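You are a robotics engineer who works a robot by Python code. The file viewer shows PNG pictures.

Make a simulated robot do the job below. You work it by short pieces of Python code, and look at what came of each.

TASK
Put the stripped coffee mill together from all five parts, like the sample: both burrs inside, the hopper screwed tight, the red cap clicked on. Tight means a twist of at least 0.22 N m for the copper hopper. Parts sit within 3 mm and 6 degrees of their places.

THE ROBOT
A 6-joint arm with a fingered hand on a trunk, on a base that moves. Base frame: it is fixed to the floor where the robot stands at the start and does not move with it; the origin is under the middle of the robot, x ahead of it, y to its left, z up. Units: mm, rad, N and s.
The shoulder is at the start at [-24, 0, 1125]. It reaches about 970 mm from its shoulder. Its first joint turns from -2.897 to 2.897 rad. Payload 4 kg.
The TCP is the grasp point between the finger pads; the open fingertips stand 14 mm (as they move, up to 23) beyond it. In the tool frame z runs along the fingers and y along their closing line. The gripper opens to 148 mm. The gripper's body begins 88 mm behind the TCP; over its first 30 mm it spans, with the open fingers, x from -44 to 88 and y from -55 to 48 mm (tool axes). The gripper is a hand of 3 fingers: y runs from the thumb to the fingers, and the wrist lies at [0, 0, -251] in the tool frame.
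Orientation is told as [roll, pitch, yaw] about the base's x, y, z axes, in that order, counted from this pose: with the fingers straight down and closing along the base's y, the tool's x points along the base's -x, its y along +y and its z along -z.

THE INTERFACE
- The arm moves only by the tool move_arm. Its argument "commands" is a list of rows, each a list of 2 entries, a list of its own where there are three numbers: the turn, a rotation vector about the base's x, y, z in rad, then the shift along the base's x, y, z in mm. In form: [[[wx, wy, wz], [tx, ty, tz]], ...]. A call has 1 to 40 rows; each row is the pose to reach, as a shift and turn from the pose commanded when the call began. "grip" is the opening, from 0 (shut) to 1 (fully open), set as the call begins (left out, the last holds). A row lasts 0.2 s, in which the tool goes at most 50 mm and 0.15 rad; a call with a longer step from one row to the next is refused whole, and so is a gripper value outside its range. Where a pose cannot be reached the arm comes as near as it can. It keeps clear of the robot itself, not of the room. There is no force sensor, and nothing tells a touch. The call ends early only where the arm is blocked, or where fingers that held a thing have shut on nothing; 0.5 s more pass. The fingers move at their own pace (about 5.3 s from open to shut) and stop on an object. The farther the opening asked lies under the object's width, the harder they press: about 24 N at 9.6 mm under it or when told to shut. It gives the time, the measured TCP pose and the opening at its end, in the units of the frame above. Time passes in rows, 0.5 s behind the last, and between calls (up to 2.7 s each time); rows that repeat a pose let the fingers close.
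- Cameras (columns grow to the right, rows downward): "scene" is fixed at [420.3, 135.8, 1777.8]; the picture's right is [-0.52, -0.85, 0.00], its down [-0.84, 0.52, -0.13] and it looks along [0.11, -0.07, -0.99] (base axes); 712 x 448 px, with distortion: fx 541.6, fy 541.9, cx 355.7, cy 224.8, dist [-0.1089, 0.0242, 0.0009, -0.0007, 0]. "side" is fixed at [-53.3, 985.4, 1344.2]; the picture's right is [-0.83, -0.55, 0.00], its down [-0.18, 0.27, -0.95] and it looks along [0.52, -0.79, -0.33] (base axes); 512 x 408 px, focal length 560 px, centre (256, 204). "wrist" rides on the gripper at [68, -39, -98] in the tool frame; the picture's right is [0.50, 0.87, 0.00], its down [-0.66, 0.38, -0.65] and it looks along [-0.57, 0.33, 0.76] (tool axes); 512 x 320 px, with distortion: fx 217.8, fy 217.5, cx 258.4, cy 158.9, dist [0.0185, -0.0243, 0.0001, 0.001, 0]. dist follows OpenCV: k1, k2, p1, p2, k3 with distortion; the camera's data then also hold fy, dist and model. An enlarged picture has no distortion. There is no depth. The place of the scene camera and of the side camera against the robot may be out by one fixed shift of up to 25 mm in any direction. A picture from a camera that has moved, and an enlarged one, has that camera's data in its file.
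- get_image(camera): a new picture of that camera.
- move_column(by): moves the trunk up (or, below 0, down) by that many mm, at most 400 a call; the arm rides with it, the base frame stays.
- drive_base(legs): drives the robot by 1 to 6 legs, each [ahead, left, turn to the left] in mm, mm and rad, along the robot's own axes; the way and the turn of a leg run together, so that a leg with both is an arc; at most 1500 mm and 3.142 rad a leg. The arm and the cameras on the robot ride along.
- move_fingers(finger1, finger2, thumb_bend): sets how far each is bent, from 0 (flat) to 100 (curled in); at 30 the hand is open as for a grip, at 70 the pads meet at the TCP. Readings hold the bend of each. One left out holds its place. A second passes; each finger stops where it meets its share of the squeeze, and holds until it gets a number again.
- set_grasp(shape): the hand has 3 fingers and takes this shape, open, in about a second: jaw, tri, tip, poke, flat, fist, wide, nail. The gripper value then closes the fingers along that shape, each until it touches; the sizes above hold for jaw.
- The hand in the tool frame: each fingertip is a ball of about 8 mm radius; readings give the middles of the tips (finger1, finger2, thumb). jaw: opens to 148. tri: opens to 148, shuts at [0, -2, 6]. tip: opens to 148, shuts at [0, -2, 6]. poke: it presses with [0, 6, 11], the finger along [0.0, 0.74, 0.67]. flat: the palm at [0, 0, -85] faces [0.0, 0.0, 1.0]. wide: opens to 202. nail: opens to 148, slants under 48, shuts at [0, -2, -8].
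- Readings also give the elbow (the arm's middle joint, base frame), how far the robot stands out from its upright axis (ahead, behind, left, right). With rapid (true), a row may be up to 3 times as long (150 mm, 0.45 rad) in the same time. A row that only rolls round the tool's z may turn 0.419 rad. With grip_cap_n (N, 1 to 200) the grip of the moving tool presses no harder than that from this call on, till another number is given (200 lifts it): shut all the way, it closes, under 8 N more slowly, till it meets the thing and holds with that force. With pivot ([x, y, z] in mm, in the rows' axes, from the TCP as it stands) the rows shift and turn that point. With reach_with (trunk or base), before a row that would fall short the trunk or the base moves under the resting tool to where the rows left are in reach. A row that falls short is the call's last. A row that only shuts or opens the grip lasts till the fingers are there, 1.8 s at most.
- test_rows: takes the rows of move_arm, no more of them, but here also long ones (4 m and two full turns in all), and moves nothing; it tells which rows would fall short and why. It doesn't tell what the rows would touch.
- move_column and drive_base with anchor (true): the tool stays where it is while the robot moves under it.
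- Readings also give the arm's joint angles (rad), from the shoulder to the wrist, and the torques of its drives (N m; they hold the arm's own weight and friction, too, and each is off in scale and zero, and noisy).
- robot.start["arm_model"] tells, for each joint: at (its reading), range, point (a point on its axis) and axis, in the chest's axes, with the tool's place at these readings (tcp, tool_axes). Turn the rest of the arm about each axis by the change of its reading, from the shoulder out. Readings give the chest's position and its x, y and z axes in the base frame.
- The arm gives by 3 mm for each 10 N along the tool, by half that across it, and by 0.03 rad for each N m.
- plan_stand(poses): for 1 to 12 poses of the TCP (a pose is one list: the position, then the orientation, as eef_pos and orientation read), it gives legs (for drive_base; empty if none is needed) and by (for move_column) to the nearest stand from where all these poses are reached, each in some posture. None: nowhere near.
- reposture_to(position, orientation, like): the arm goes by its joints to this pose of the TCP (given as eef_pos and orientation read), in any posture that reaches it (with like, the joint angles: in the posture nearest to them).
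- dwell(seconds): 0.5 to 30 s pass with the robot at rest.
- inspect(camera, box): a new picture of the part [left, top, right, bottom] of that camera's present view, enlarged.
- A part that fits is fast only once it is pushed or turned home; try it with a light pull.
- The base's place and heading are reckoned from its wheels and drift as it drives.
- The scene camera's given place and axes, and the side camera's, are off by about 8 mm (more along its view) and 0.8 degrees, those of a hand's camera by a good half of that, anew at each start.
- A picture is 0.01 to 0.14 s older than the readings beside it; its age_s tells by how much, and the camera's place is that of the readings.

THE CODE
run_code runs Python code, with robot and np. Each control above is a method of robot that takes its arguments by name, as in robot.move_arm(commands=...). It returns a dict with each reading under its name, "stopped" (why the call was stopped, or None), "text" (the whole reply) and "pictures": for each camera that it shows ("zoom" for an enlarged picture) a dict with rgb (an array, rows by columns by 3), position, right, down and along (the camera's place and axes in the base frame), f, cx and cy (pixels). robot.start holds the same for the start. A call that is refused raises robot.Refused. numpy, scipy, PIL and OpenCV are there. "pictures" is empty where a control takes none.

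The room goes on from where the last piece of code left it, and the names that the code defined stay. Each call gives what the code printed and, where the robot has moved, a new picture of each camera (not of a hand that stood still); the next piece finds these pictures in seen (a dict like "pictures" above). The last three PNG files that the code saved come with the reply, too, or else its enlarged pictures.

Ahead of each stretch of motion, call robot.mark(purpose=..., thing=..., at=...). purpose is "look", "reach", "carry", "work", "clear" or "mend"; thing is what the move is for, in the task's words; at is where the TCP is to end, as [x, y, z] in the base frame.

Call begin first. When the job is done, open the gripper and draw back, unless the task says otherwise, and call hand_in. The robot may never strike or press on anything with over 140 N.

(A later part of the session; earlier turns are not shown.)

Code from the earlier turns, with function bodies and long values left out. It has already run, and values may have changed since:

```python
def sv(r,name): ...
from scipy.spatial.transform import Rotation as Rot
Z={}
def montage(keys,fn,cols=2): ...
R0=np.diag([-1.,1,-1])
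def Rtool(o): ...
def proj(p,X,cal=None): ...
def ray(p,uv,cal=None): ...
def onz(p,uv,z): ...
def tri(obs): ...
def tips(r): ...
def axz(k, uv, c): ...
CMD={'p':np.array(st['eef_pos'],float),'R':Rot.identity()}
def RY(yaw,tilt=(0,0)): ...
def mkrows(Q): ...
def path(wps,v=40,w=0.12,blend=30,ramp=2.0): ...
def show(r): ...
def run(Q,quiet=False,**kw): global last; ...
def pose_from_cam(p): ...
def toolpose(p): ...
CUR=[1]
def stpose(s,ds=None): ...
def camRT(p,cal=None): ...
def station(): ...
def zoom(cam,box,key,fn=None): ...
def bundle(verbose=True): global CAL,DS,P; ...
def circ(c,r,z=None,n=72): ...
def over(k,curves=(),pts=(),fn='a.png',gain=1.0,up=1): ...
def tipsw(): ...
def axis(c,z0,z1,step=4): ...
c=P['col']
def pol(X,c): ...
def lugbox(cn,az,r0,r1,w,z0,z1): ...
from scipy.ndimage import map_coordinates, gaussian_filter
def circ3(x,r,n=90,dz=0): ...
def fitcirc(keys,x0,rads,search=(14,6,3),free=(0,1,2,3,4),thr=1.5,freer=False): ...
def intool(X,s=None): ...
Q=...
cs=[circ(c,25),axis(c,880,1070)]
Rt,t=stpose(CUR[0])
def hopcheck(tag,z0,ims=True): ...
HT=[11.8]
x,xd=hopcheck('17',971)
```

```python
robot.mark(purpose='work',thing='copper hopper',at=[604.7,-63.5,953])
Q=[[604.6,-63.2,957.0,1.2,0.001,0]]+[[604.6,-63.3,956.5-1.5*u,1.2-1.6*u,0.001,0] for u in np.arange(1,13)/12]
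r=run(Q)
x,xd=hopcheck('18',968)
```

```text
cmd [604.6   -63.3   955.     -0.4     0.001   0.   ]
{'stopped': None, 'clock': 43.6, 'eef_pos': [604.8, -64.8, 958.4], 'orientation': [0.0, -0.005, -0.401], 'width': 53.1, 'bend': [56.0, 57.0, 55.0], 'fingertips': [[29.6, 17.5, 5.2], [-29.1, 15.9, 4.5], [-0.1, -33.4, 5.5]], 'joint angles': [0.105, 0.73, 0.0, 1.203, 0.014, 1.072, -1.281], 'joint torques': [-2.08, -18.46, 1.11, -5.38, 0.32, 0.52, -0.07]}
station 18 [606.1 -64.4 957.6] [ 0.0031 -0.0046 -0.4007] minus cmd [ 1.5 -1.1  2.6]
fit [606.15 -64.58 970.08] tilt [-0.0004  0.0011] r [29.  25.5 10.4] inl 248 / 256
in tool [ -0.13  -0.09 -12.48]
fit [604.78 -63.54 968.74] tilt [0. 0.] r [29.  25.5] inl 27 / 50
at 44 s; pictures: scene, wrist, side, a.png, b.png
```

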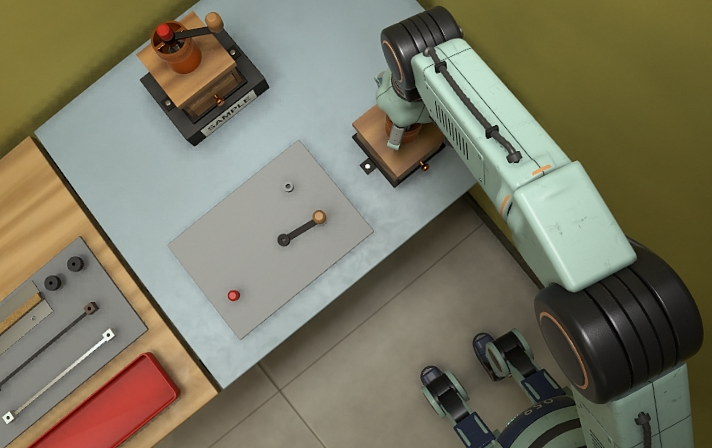

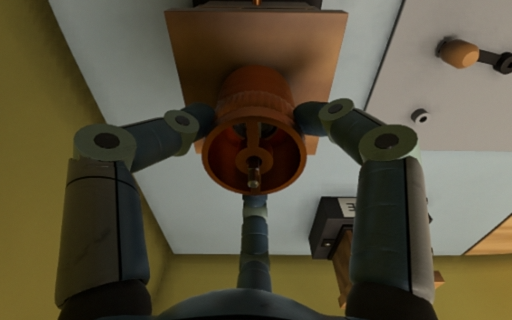

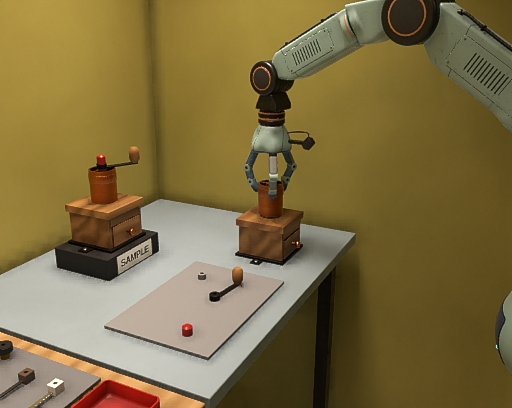

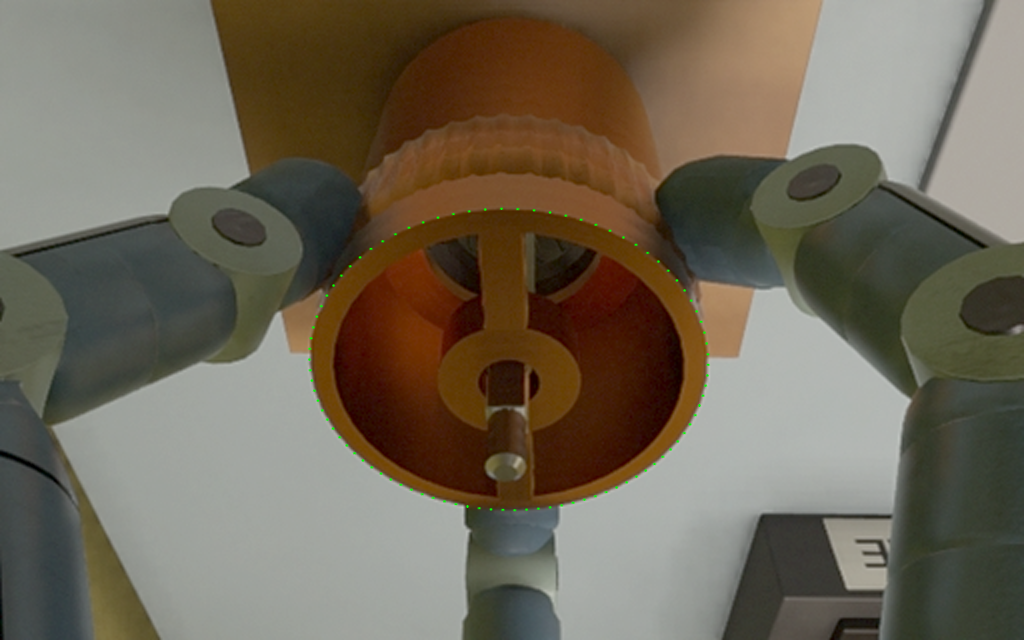

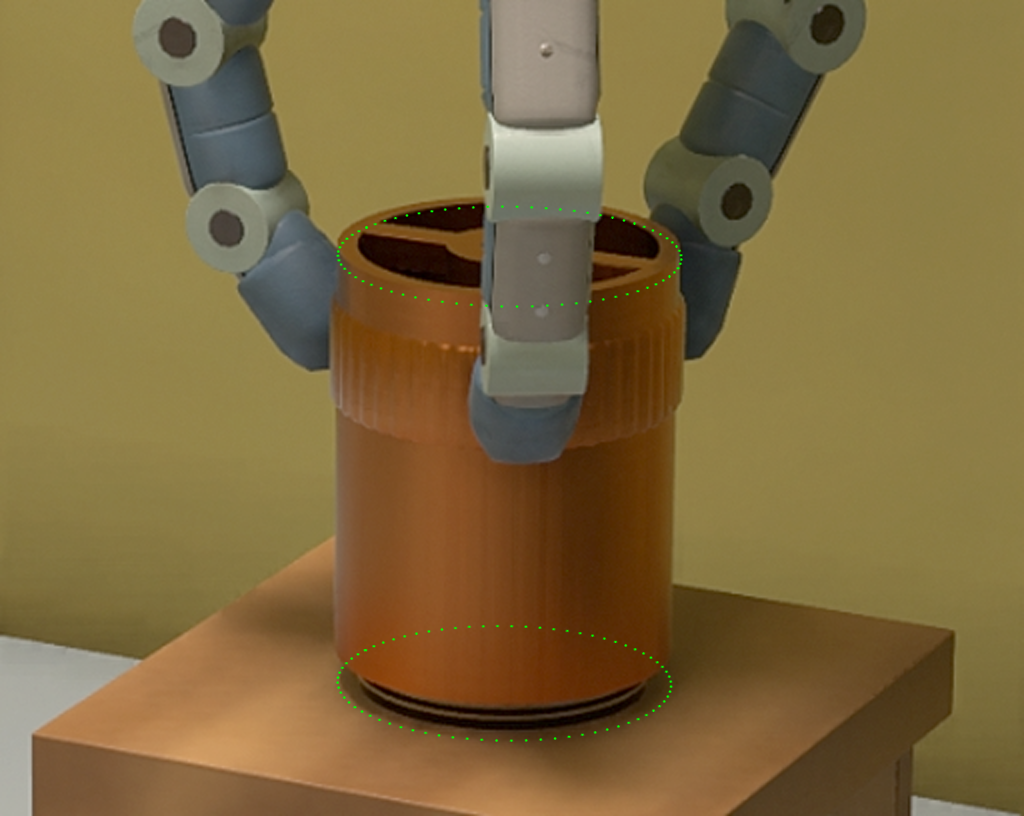

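```python
def hopbottom(k,cc=None,zb=892,zr=(892,902)):
    cc=c if cc is None else cc
    im=gaussian_filter(Z[k]['rgb'][...,0].astype(float),0.6); t=camRT(Z[k])[1]; a0=np.arctan2(t[1]-cc[1],t[0]-cc[0])
    zs=np.arange(zr[0]-2,zr[1]+2,0.05); a=a0+np.linspace(-0.5,0.5,31); prof=[]
    for z in zs:
        U=proj(k,np.stack([cc[0]+28.7*np.cos(a),cc[1]+28.7*np.sin(a),np.full(31,z)],1)); prof.append(map_coordinates(im,[U[:,1],U[:,0]],order=1).mean())
    prof=np.array(prof); ref=prof[-20:].mean(); i=np.where(prof<(ref+prof.min())/2)[0].max(); return round(zs[i]-zb,2)
print('gap',hopbottom('d17'),hopbottom('d18'))
Q=[[604.5,-63.4,955.0-0.8*u,-0.4-2.1*u,0.001,0] for u in np.arange(1,16)/15]
r=run(Q)
x,xd=hopcheck('19',969); print('gap',hopbottom('d19'))
```

```text
gap 7.05 5.95
cmd [604.5   -63.4   954.2    -2.5     0.001   0.   ]
{'stopped': None, 'clock': 46.9, 'eef_pos': [603.4, -64.6, 959.1], 'orientation': [-0.004, 0.004, -2.496], 'width': 53.1, 'bend': [56.0, 56.0, 55.0], 'fingertips': [[29.6, 17.5, 5.2], [-28.6, 17.2, 5.1], [-0.1, -33.4, 5.5]], 'joint angles': [0.106, 0.733, 0.0, 1.199, 0.021, 1.077, 0.81], 'joint torques': [-2.78, -19.91, 1.05, -6.59, 0.62, -0.41, -0.11]}
station 19 [603.9 -64.6 956.6] [-0.0009  0.0045 -2.4972] minus cmd [-0.6 -1.2  2.4]
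fit [603.83 -64.73 969.25] tilt [ 0.0027 -0.001 ] r [29.  25.5 10.4] inl 247 / 249
in tool [ -0.04   0.01 -12.63]
fit [604.97 -63.54 969.82] tilt [0. 0.] r [29.  25.5] inl 130 / 135
gap 5.7
at 47 s; pictures: scene, wrist, side, a.png, b.png
```

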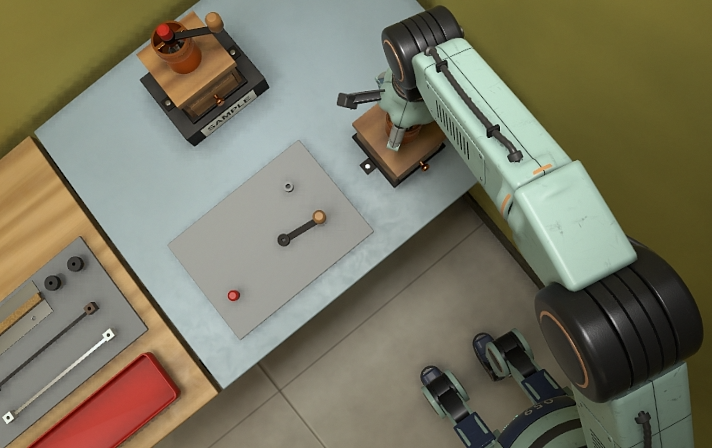

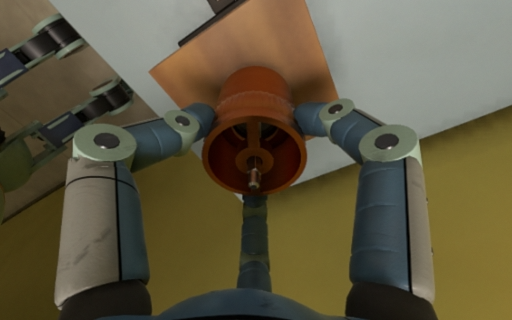

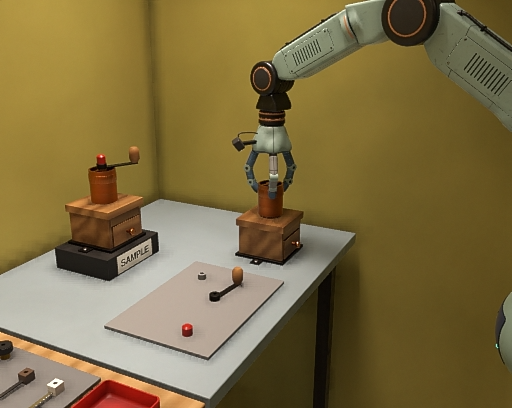

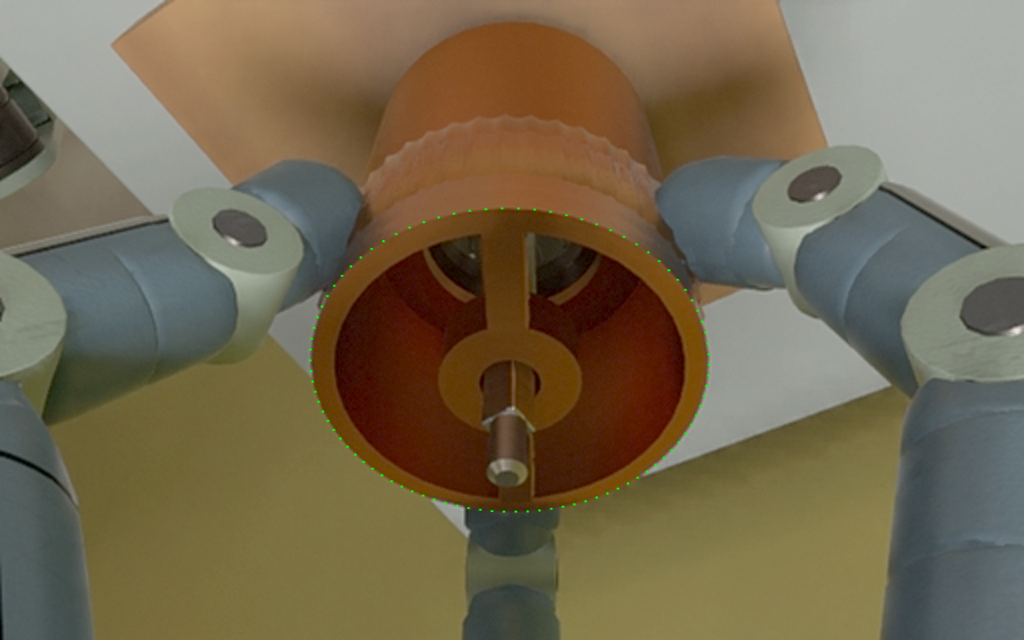

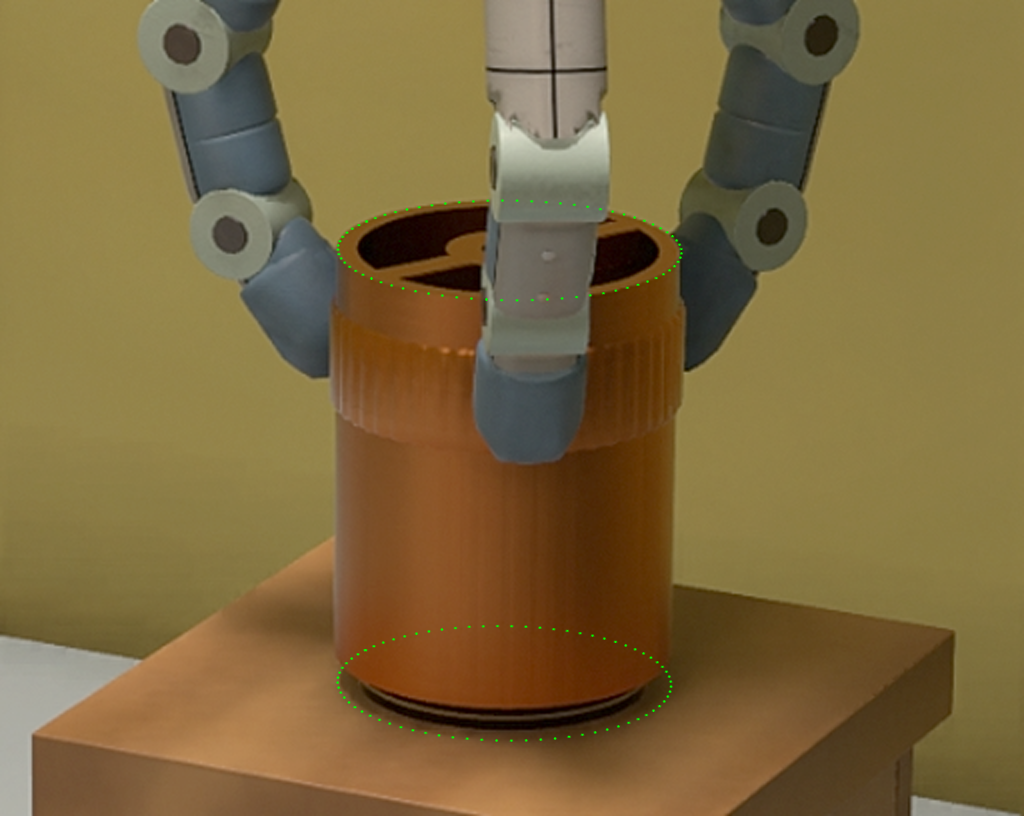

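```python
Q=[[604.6,-63.8,954.2-0.7*u,-2.5-2.1*u,0.001,0] for u in np.arange(1,16)/15]
r=run(Q)
x,xd=hopcheck('20',969); print('gap',hopbottom('d20'))
```

```text
cmd [604.6   -63.8   953.5    -4.6     0.001   0.   ]
{'stopped': None, 'clock': 50.3, 'eef_pos': [604.2, -64.8, 957.7], 'orientation': [0.001, -0.002, 1.687], 'width': 53.3, 'bend': [56.0, 57.0, 55.0], 'fingertips': [[29.6, 17.5, 5.2], [-28.6, 17.2, 5.1], [-0.1, -33.4, 5.5]], 'joint angles': [0.106, 0.735, 0.0, 1.197, 0.017, 1.08, 2.915], 'joint torques': [-0.21, -19.14, 0.94, -6.21, -0.03, 0.08, -0.02]}
station 20 [603.1 -64.9 956.6] [ 0.0025 -0.0006  1.6845] minus cmd [-1.5 -1.1  3.1]
fit [603.32 -64.97 969.22] tilt [0.002  0.0036] r [29.  25.5 10.4] inl 244 / 248
in tool [  0.14  -0.19 -12.62]
fit [604.95 -63.54 969.14] tilt [0. 0.] r [29.  25.5] inl 139 / 144
gap 5.0
at 50 s; pictures: scene, wrist, side, a.png, b.png
```

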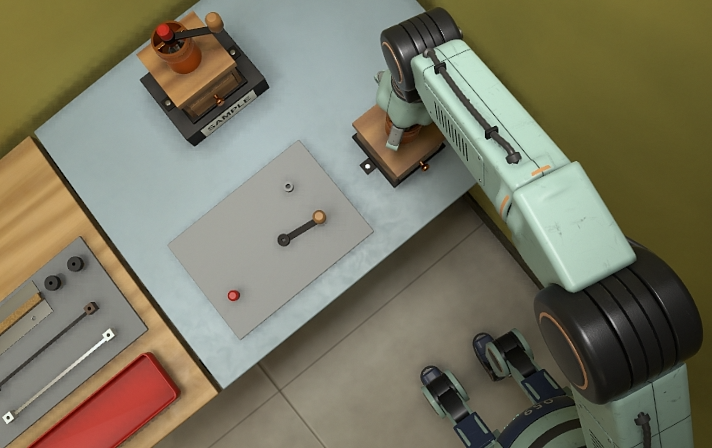

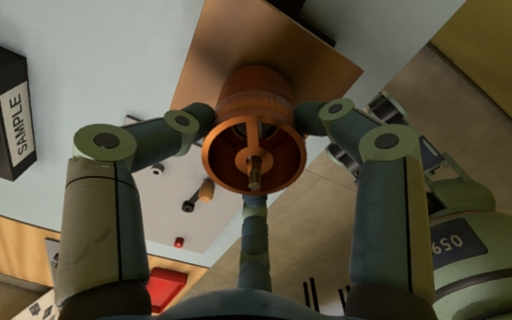

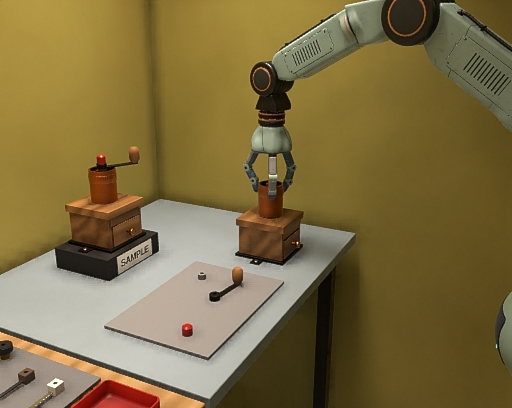

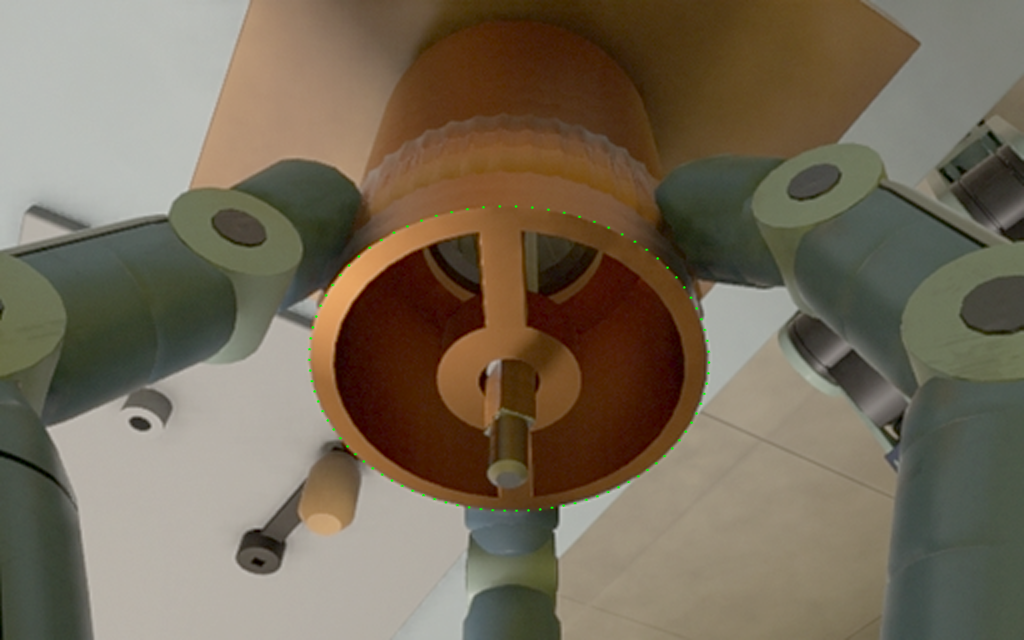

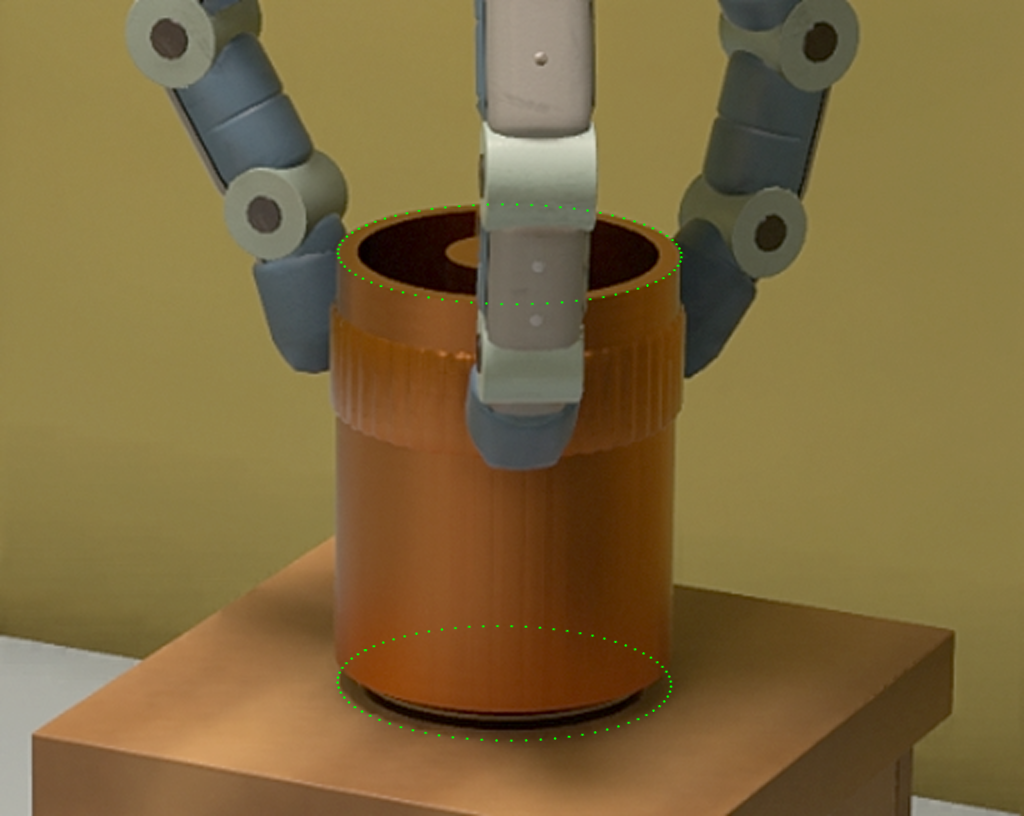

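```python
print('sample gap',hopbottom('dsamp',P['scap'],P['sD'][2],(942,950)), P['sD'],P['scap'])
xs=fitcirc(['dsamp','s_samp'],[*P['scap'][:2],1016.5],[29,25.5],search=(5,3,2),free=(0,1,2))
def regrip(z,yaw_to=1.24,cap=20):
    q=CMD['q'].copy(); q[:3]=[604.6,-63.4,z]
    run([q],grip=0.47,quiet=True)
    n=int(np.ceil((yaw_to-q[3])/0.40)); Q=np.tile(q,(n,1)); Q[:,3]=q[3]+(yaw_to-q[3])*np.arange(1,n+1)/n
    run(Q,quiet=True)
    return run([Q[-1]],grip=0.0,grip_cap_n=cap)
robot.mark(purpose='work',thing='copper hopper',at=[604.7,-63.5,955])
r=regrip(957.3)
HT[0]=12
x,xd=hopcheck('21',969); print('gap',hopbottom('d21'))
```

```text
sample gap 2.24 [935.80565353 251.52823801 942.31014412] [ 885.11089187  184.25388831 1046.18925565]
fit [ 884.68  184.55 1016.79] tilt [0. 0.] r [29.  25.5] inl 261 / 273
cmd [604.6   -63.4   957.3     1.24    0.001   0.   ]
{'stopped': None, 'clock': 56.1, 'eef_pos': [604.3, -63.2, 957.7], 'orientation': [0.001, -0.001, 1.241], 'width': 52.5, 'bend': [56.0, 56.0, 56.0], 'fingertips': [[28.9, 16.6, 5.3], [-29.3, 16.3, 4.6], [-0.3, -32.9, 5.6]], 'joint angles': [0.106, 0.735, 0.0, 1.199, 0.019, 1.077, -2.925], 'joint torques': [-0.77, -23.5, 1.12, -8.57, 0.03, 0.27, -0.1]}
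station 21 [603.3 -64.  955.7] [ 0.0027 -0.0008  1.2406] minus cmd [-1.3 -0.6 -1.6]
fit [603.21 -63.99 968.87] tilt [-0.002 -0.001] r [29.  25.5 10.4] inl 244 / 249
in tool [  0.06   0.12 -13.16]
fit [605.09 -63.54 969.13] tilt [0. 0.] r [29.  25.5] inl 115 / 119
gap 5.05
at 56 s; pictures: scene, wrist, side, a.png, b.png
```

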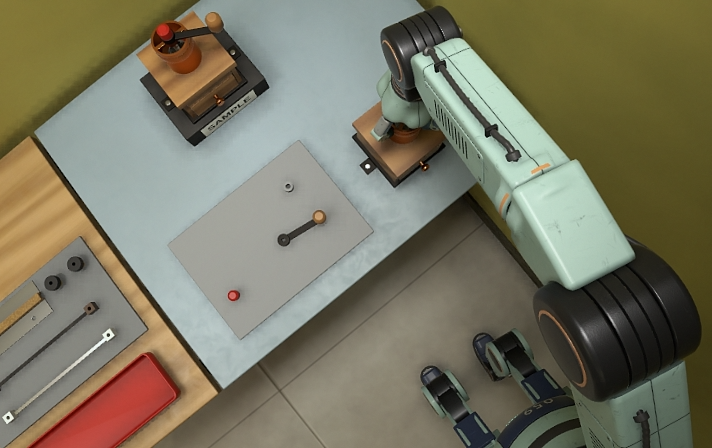

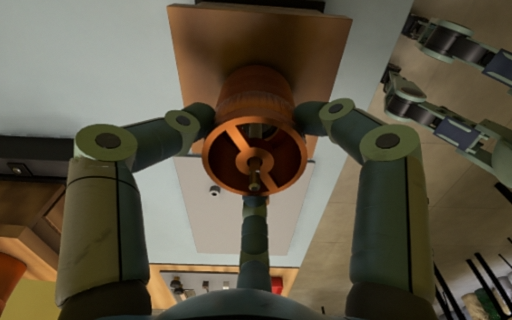

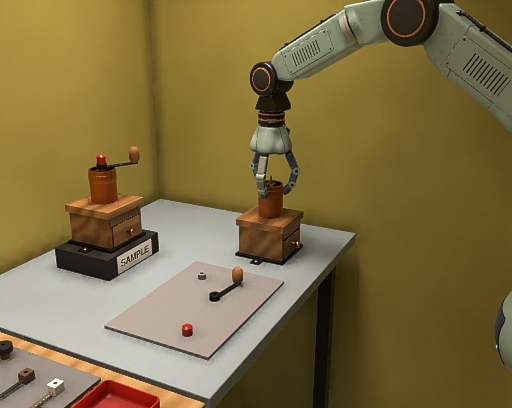

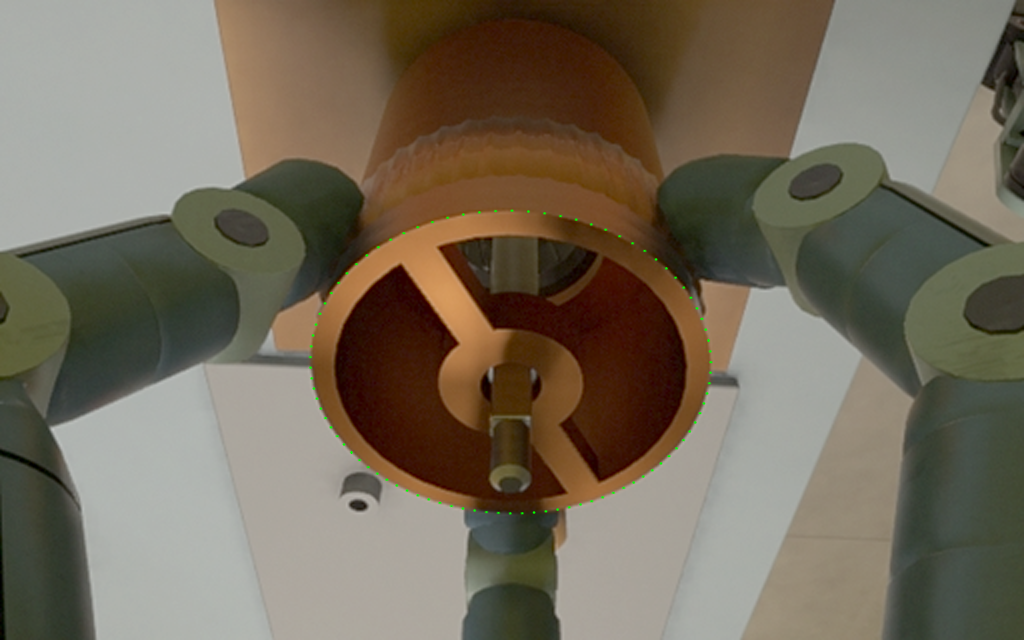

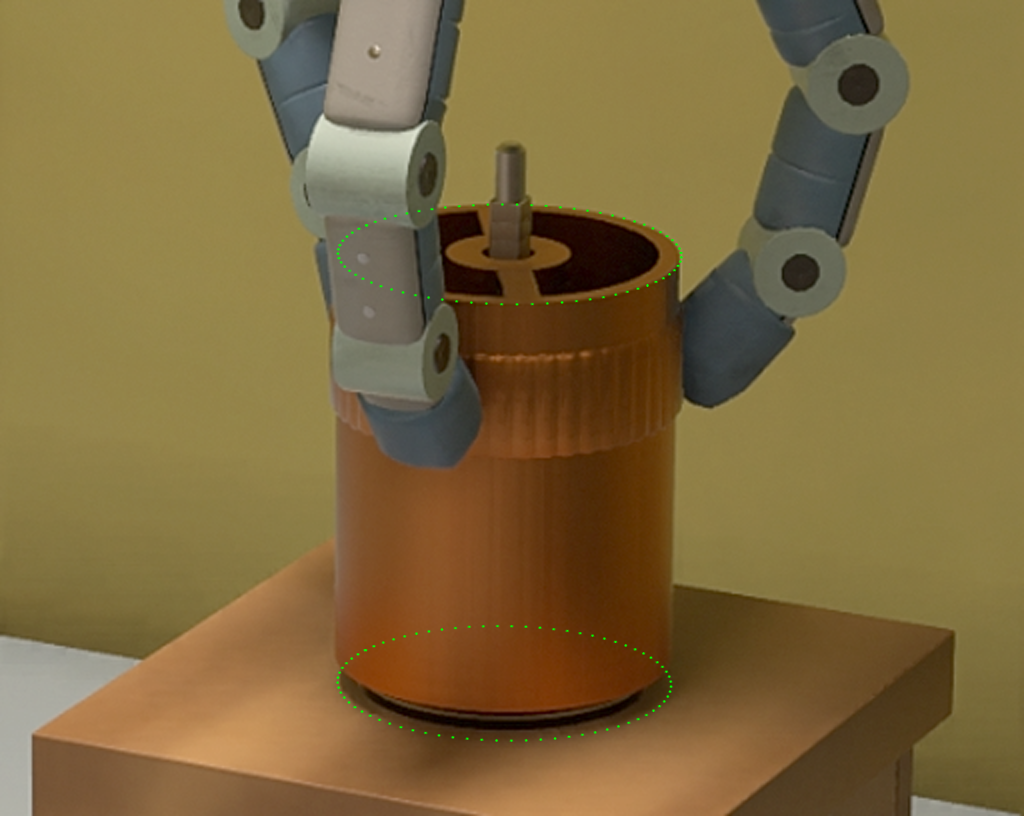

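```python
def baraz(k,x):
    im=gaussian_filter(Z[k]['rgb'][...,1].astype(float),0.7); A=np.radians(np.arange(0,180,0.2)); rr=np.concatenate([np.linspace(12,24,13),-np.linspace(12,24,13)]); sc=[]
    for a in A:
        u=np.array([np.cos(a),np.sin(a),0]); v=np.array([-u[1],u[0],0]); s=0
        for off,w in [(-3.3,-1),(-2.5,1),(2.5,1),(3.3,-1)]:
            U=proj(k,x[:3]+rr[:,None]*u+off*v); s+=w*map_coordinates(im,[U[:,1],U[:,0]],order=1).mean()
        sc.append(s)
    a=np.degrees(A[np.argmax(sc)]); Rt,t=stpose(Z[k]['stn']); yaw=np.degrees(Rot.from_matrix(Rt@R0).as_euler('xyz')[2])
    return round(a,1),round((a-yaw)%180,1)
print('bar',baraz('w21',x))
def turn(da,z1,step=0.145):
    q=CMD['q'].copy(); n=int(np.ceil(abs(da)/step)); Q=np.tile(q,(n,1)); u=np.arange(1,n+1)/n
    Q[:,3]=q[3]-da*u; Q[:,2]=q[2]+(z1-q[2])*u
    return run(Q)
r=turn(2.9,955.0)
x,xd=hopcheck('22',968.2); print('gap',hopbottom('d22'),'bar',baraz('w22',x))
if abs(r['joint torques'][6]+0.08)<0.15 and not r['stopped']:
    r=turn(2.9,954.0)
    x,xd=hopcheck('23',967.3); print('gap',hopbottom('d23'),'bar',baraz('w23',x))
```

```text
bar (np.float64(128.2), np.float64(57.1))
cmd [604.6   -63.4   955.     -1.66    0.001   0.   ]
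{'stopped': None, 'clock': 60.5, 'eef_pos': [602.7, -65.9, 954.8], 'orientation': [0.0, -0.002, -1.662], 'width': 52.5, 'bend': [56.0, 56.0, 56.0], 'fingertips': [[28.9, 16.6, 5.3], [-28.8, 17.8, 5.7], [-0.3, -32.9, 5.6]], 'joint angles': [0.105, 0.733, 0.0, 1.204, 0.014, 1.072, -0.019], 'joint torques': [-3.25, -22.9, 1.04, -7.44, 0.84, 0.32, -0.09]}
station 22 [604.7 -64.9 955.3] [ 0.0006 -0.     -1.6618] minus cmd [ 0.1 -1.5  0.3]
fit [605.07 -64.77 968.59] tilt [0.0014 0.003 ] r [29.  25.5 10.4] inl 241 / 251
in tool [  0.13   0.37 -13.31]
fit [604.97 -63.54 968.25] tilt [0. 0.] r [29.  25.5] inl 139 / 144
gap 3.95 bar (np.float64(142.8), np.float64(58.0))
cmd [604.6   -63.4   954.     -4.56    0.001   0.   ]
{'stopped': None, 'clock': 64.8, 'eef_pos': [603.7, -63.7, 954.9], 'orientation': [-0.004, 0.001, 1.72], 'width': 52.9, 'bend': [56.0, 57.0, 56.0], 'fingertips': [[28.9, 16.6, 5.3], [-28.8, 17.8, 5.7], [-0.3, -32.9, 5.6]], 'joint angles': [0.105, 0.731, 0.0, 1.211, 0.016, 1.061, 2.882], 'joint torques': [-0.06, -22.23, 1.06, -6.89, -0.32, 0.78, -0.09]}
station 23 [603.2 -63.7 953.1] [-0.0018  0.0018  1.721 ] minus cmd [-1.4 -0.3 -0.9]
fit [603.3  -64.05 966.48] tilt [-0.001  -0.0025] r [29.  25.5 10.4] inl 244 / 251
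in tool [  0.39  -0.11 -13.41]
fit [604.97 -63.54 967.34] tilt [0. 0.] r [29.  25.5] inl 128 / 136
gap 3.3 bar (np.float64(156.6), np.float64(58.0))
at 65 s; pictures: scene, wrist, side, a.png, b.png
```

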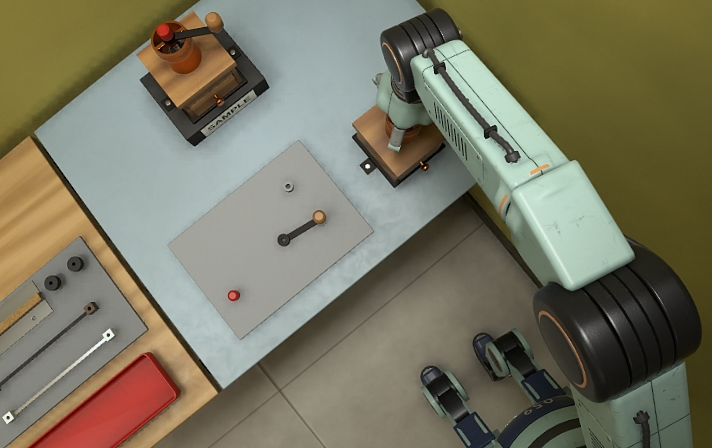

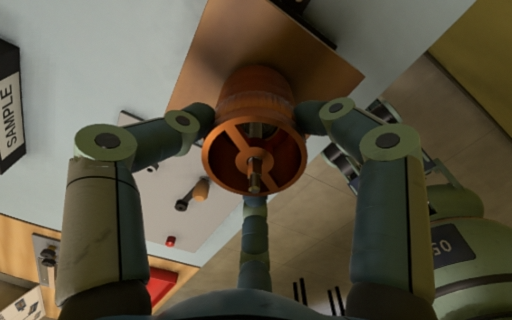

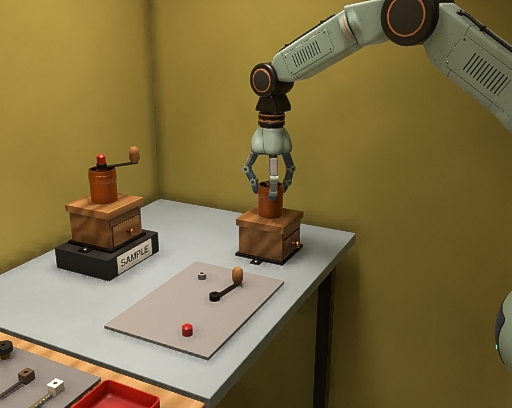

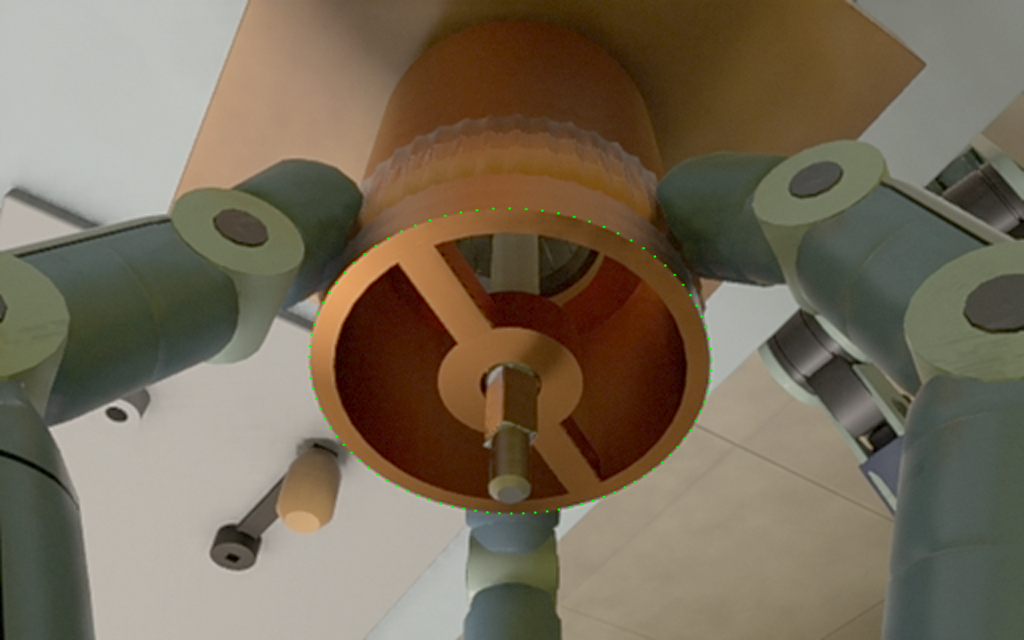

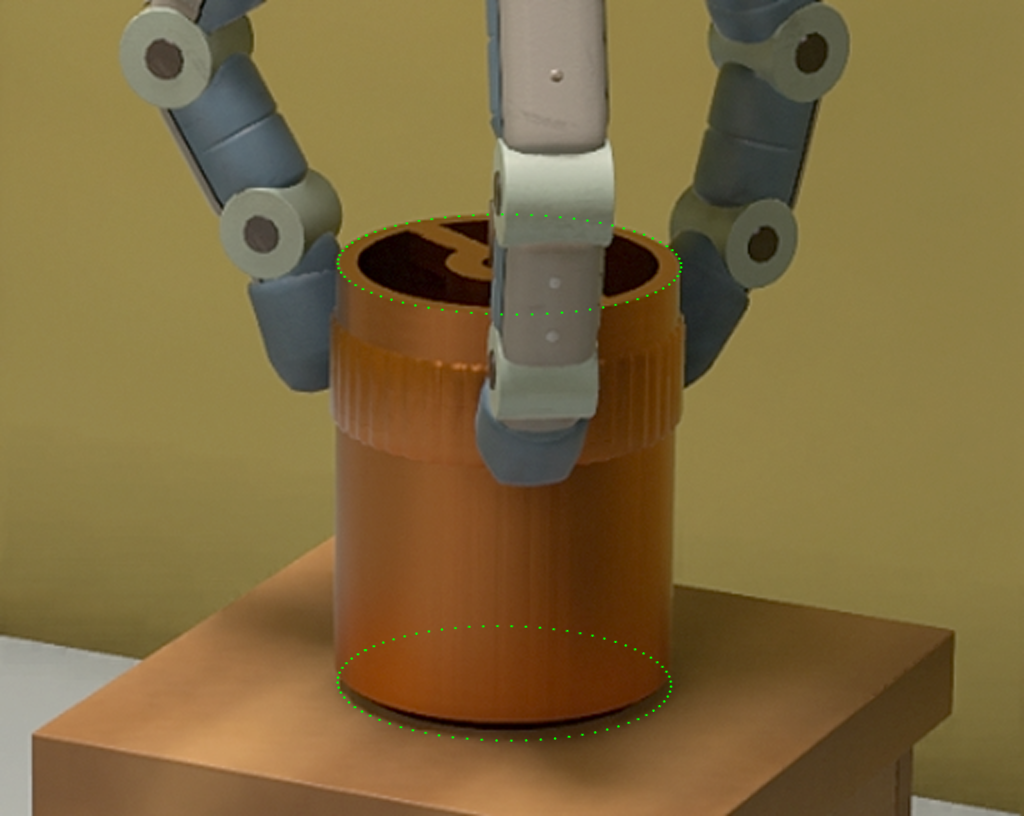

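```python
r=regrip(955.6)
x,xd=hopcheck('24',967.3,False); print('bar',baraz('w24',x))
z=955.0
for i,da in enumerate([1.3,0.58,0.43,0.43,0.43,0.43,0.43]):
    z-=da*0.32
    r=turn(da,z)
    x,xd=hopcheck('25',xd[2]); b=baraz('w25',x); print('>>> gap',hopbottom('d25'),'bar',b,'tq',r['joint torques'][6])
    if abs(r['joint torques'][6]+0.08)>0.1 or r['stopped']: break
```

```text
cmd [604.6   -63.4   955.6     1.24    0.001   0.   ]
{'stopped': None, 'clock': 71.0, 'eef_pos': [605.2, -64.4, 956.1], 'orientation': [0.0, 0.003, 1.241], 'width': 53.4, 'bend': [57.0, 57.0, 56.0], 'fingertips': [[29.0, 16.6, 5.5], [-28.9, 16.7, 5.2], [-0.2, -32.8, 5.4]], 'joint angles': [0.105, 0.737, 0.0, 1.197, 0.014, 1.077, -2.922], 'joint torques': [-0.79, -22.96, 1.02, -8.4, -0.05, 0.28, -0.11]}
station 24 [603.6 -65.3 954.8] [0.003  0.0047 1.2416] minus cmd [-1.  -1.9 -0.8]
fit [603.72 -65.15 967.04] tilt [-0.0024 -0.0022] r [29.  25.5 10.4] inl 238 / 245
in tool [ -0.09  -0.01 -12.28]
fit [605.1  -63.54 967.28] tilt [0. 0.] r [29.  25.5] inl 109 / 120
bar (np.float64(156.2), np.float64(85.1))
cmd [604.6   -63.4   954.584  -0.06    0.001   0.   ]
{'stopped': None, 'clock': 73.2, 'eef_pos': [604.5, -65.1, 955.1], 'orientation': [0.0, -0.002, -0.064], 'width': 53.3, 'bend': [57.0, 56.0, 55.0], 'fingertips': [[29.1, 15.2, 5.8], [-29.8, 15.7, 4.8], [-0.2, -32.8, 5.4]], 'joint angles': [0.105, 0.733, 0.0, 1.208, 0.014, 1.066, -1.614], 'joint torques': [-1.94, -22.05, 1.14, -6.58, 0.37, 0.7, -0.08]}
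station 25 [603.2 -63.  953.7] [-0.0013 -0.001  -0.0644] minus cmd [-1.4  0.4 -0.9]
fit [603.61 -63.24 966.12] tilt [-0.0031  0.0008] r [29.  25.5 10.4] inl 241 / 248
in tool [ -0.42  -0.23 -12.44]
fit [604.84 -63.54 966.95] tilt [0. 0.] r [29.  25.5] inl 112 / 116
>>> gap 2.9 bar (np.float64(81.4), np.float64(85.1)) tq -0.08
cmd [604.6   -63.4   954.398  -0.64    0.001   0.   ]
{'stopped': None, 'clock': 74.3, 'eef_pos': [604.6, -65.2, 954.9], 'orientation': [-0.003, -0.001, -0.641], 'width': 53.1, 'bend': [57.0, 57.0, 55.0], 'fingertips': [[29.1, 15.2, 5.8], [-28.1, 17.2, 5.1], [-0.2, -32.8, 5.4]], 'joint angles': [0.105, 0.735, 0.0, 1.204, 0.012, 1.068, -1.037], 'joint torques': [-1.65, -21.71, 0.94, -7.33, 0.38, 0.72, -0.1]}
station 26 [603.7 -63.3 953.5] [-0.0002 -0.0012 -0.643 ] minus cmd [-0.9  0.1 -0.9]
fit [603.94 -63.6  965.92] tilt [-0.0017  0.0016] r [29.  25.5 10.4] inl 241 / 255
in tool [ -0.4   -0.07 -12.39]
fit [604.99 -63.54 966.71] tilt [0. 0.] r [29.  25.5] inl 128 / 133
>>> gap 2.8 bar (np.float64(48.6), np.float64(85.4)) tq -0.1
cmd [604.6   -63.4   954.261  -1.07    0.001   0.   ]
{'stopped': None, 'clock': 75.2, 'eef_pos': [604.7, -65.4, 954.8], 'orientation': [-0.002, -0.001, -1.068], 'width': 53.1, 'bend': [57.0, 57.0, 55.0], 'fingertips': [[29.1, 15.2, 5.8], [-28.1, 17.2, 5.1], [-0.2, -32.8, 5.4]], 'joint angles': [0.105, 0.738, 0.0, 1.199, 0.014, 1.073, -0.614], 'joint torques': [-1.13, -22.2, 1.06, -8.1, 0.31, 0.24, -0.06]}
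station 27 [605.2 -64.  954.2] [-0.001   0.0006 -1.0662] minus cmd [ 0.6 -0.6 -0.1]
fit [605.17 -64.16 966.59] tilt [-0.0003  0.0036] r [29.  25.5 10.4] inl 241 / 254
in tool [ -0.13  -0.15 -12.41]
fit [605.11 -63.54 966.56] tilt [0. 0.] r [29.  25.5] inl 124 / 137
>>> gap 2.7 bar (np.float64(24.4), np.float64(85.5)) tq -0.06
cmd [604.6   -63.4   954.123  -1.5     0.001   0.   ]
{'stopped': None, 'clock': 76.1, 'eef_pos': [604.6, -65.4, 954.7], 'orientation': [-0.002, 0.001, -1.504], 'width': 53.1, 'bend': [57.0, 57.0, 55.0], 'fingertips': [[29.1, 15.2, 5.8], [-28.1, 17.2, 5.1], [-0.2, -32.8, 5.4]], 'joint angles': [0.105, 0.737, 0.0, 1.201, 0.014, 1.073, -0.18], 'joint torques': [-3.15, -22.63, 1.08, -7.3, 0.78, 0.24, -0.08]}
station 28 [605.3 -64.2 954.2] [ 0.0005  0.0016 -1.5016] minus cmd [ 0.7 -0.8  0. ]
fit [605.09 -64.25 966.66] tilt [-0.0004  0.002 ] r [29.  25.5 10.4] inl 243 / 253
in tool [ -0.01  -0.16 -12.5 ]
fit [604.96 -63.54 966.45] tilt [0. 0.] r [29.  25.5] inl 146 / 147
>>> gap 2.55 bar (np.float64(179.6), np.float64(85.6)) tq -0.08
cmd [604.6   -63.4   953.986  -1.93    0.001   0.   ]
{'stopped': None, 'clock': 77.0, 'eef_pos': [604.4, -65.5, 954.6], 'orientation': [-0.001, 0.0, -1.934], 'width': 53.0, 'bend': [57.0, 57.0, 55.0], 'fingertips': [[29.1, 15.2, 5.8], [-28.1, 17.2, 5.1], [-0.2, -32.8, 5.4]], 'joint angles': [0.106, 0.737, 0.0, 1.203, 0.017, 1.07, 0.25], 'joint torques': [-1.04, -22.19, 0.96, -7.98, 0.31, 0.23, -0.07]}
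station 29 [604.6 -64.9 953.6] [ 0.0014  0.0009 -1.9331] minus cmd [ 0.  -1.5 -0.4]
fit [604.66 -65.02 965.94] tilt [-0.0012  0.0031] r [29.  25.5 10.4] inl 242 / 258
in tool [ -0.07   0.08 -12.39]
fit [604.88 -63.54 966.33] tilt [0. 0.] r [29.  25.5] inl 116 / 123
>>> gap 2.45 bar (np.float64(154.8), np.float64(85.6)) tq -0.07
cmd [604.6   -63.4   953.848  -2.36    0.001   0.   ]
{'stopped': None, 'clock': 77.9, 'eef_pos': [604.1, -65.9, 954.7], 'orientation': [0.001, 0.003, -2.364], 'width': 53.0, 'bend': [57.0, 57.0, 55.0], 'fingertips': [[29.1, 15.2, 5.8], [-29.0, 15.7, 4.8], [-0.2, -32.8, 5.4]], 'joint angles': [0.106, 0.737, 0.0, 1.204, 0.017, 1.066, 0.679], 'joint torques': [-0.86, -21.33, 1.06, -6.87, 0.19, -0.04, -0.09]}
station 30 [604.6 -65.2 952.9] [ 0.0024  0.0042 -2.3613] minus cmd [ 0.  -1.8 -1. ]
fit [604.46 -65.17 965.38] tilt [0.0009 0.0014] r [29.  25.5 10.4] inl 237 / 251
in tool [ -0.02  -0.11 -12.51]
fit [604.95 -63.54 966.19] tilt [0. 0.] r [29.  25.5] inl 117 / 122
>>> gap 2.35 bar (np.float64(130.0), np.float64(85.3)) tq -0.09
cmd [604.6   -63.4   953.71   -2.79    0.001   0.   ]
{'stopped': None, 'clock': 78.8, 'eef_pos': [604.0, -65.8, 954.7], 'orientation': [0.0, 0.001, -2.795], 'width': 53.0, 'bend': [57.0, 57.0, 55.0], 'fingertips': [[29.1, 15.2, 5.8], [-29.0, 15.7, 4.8], [-0.2, -32.8, 5.4]], 'joint angles': [0.106, 0.735, 0.0, 1.206, 0.017, 1.066, 1.11], 'joint torques': [-1.01, -22.35, 1.1, -8.14, 0.27, -0.1, -0.07]}
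station 31 [604.5 -66.2 953.7] [ 0.0016  0.004  -2.7931] minus cmd [-0.1 -2.8 -0.1]
fit [604.49 -66.14 966.11] tilt [0.0035 0.0019] r [29.  25.5 10.4] inl 247 / 253
in tool [  0.08   0.   -12.46]
fit [605.   -63.54 966.02] tilt [0. 0.] r [29.  25.5] inl 131 / 136
>>> gap 2.25 bar (np.float64(105.4), np.float64(85.4)) tq -0.07
at 79 s; pictures: scene, wrist, side, a.png, b.png
```

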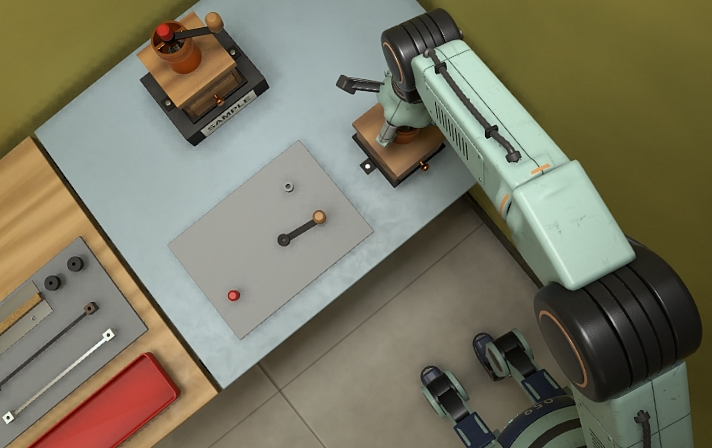

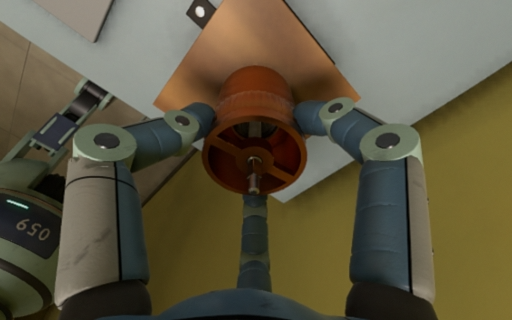

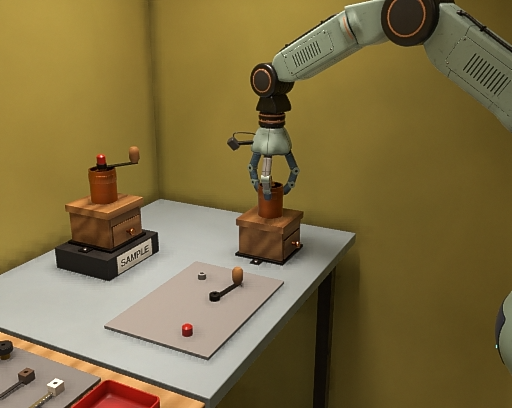

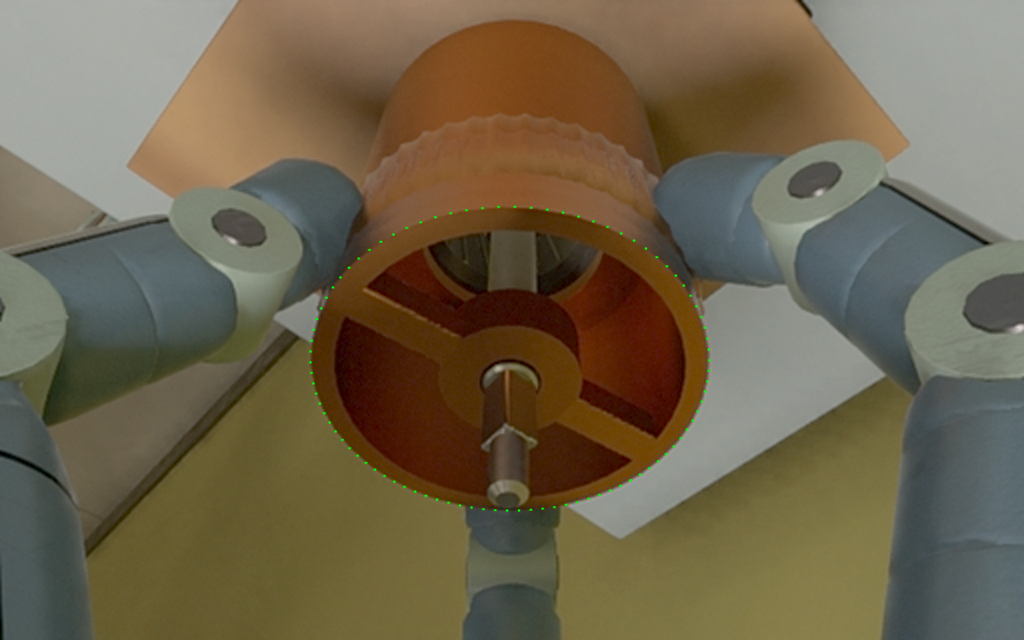

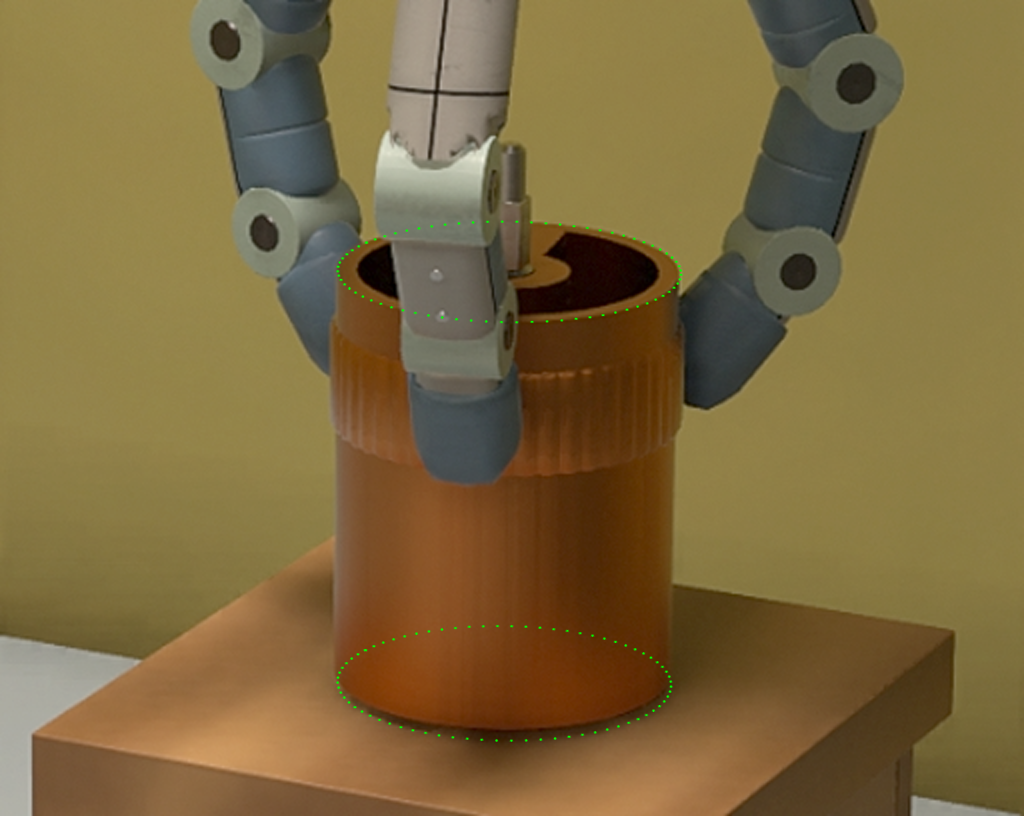

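```python
for i,da in enumerate([0.29,0.29,0.4,0.4,0.4]):
    z-=da*0.32
    r=turn(da,z)
    x,xd=hopcheck('25',xd[2]); b=baraz('w25',x); print('>>> gap',hopbottom('d25'),'bar',b,'tq',r['joint torques'][6])
    if abs(r['joint torques'][6]+0.08)>0.1 or r['stopped'] or abs(b[1]-85.4)>2: break
```

```text
cmd [604.6   -63.4   953.618  -3.08    0.001   0.   ]
{'stopped': None, 'clock': 79.5, 'eef_pos': [604.0, -65.4, 954.6], 'orientation': [0.0, 0.0, -3.082], 'width': 53.0, 'bend': [56.0, 57.0, 56.0], 'fingertips': [[29.1, 15.2, 5.8], [-28.5, 17.1, 5.8], [-0.2, -32.8, 5.4]], 'joint angles': [0.105, 0.735, 0.0, 1.206, 0.016, 1.066, 1.4], 'joint torques': [-2.77, -22.27, 1.12, -8.8, 0.67, -0.23, -0.05]}
station 32 [604.8 -65.2 952.6] [ 0.0002  0.0045 -3.0813] minus cmd [ 0.2 -1.8 -1.1]
fit [604.74 -65.34 964.94] tilt [ 0.0036 -0.0001] r [29.  25.5 10.4] inl 235 / 242
in tool [  0.01   0.12 -12.38]
fit [605.12 -63.54 965.92] tilt [0. 0.] r [29.  25.5] inl 118 / 129
>>> gap 2.15 bar (np.float64(89.2), np.float64(85.7)) tq -0.05
cmd [604.6   -63.4   953.525  -3.37    0.001   0.   ]
{'stopped': None, 'clock': 80.3, 'eef_pos': [603.0, -64.9, 956.0], 'orientation': [0.0, 0.002, 2.92], 'width': 53.3, 'bend': [56.0, 57.0, 55.0], 'fingertips': [[30.5, 15.0, 5.2], [-29.1, 16.5, 4.5], [-0.2, -32.8, 5.4]], 'joint angles': [0.105, 0.733, 0.0, 1.21, 0.014, 1.065, 1.682], 'joint torques': [-1.2, -23.24, 0.92, -8.34, 0.33, -0.37, 0.1]}
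station 33 [602.  -65.7 953.6] [0.0009 0.0039 2.9185] minus cmd [-2.6 -2.3  0.1]
fit [602.53 -65.75 966.09] tilt [ 0.0047 -0.0018] r [29.  25.5 10.4] inl 234 / 250
in tool [  0.58  -0.08 -12.45]
fit [605.11 -63.54 965.84] tilt [0. 0.] r [29.  25.5] inl 123 / 130
>>> gap 2.05 bar (np.float64(15.4), np.float64(28.2)) tq 0.1
at 80 s; pictures: scene, wrist, side, a.png, b.png
```

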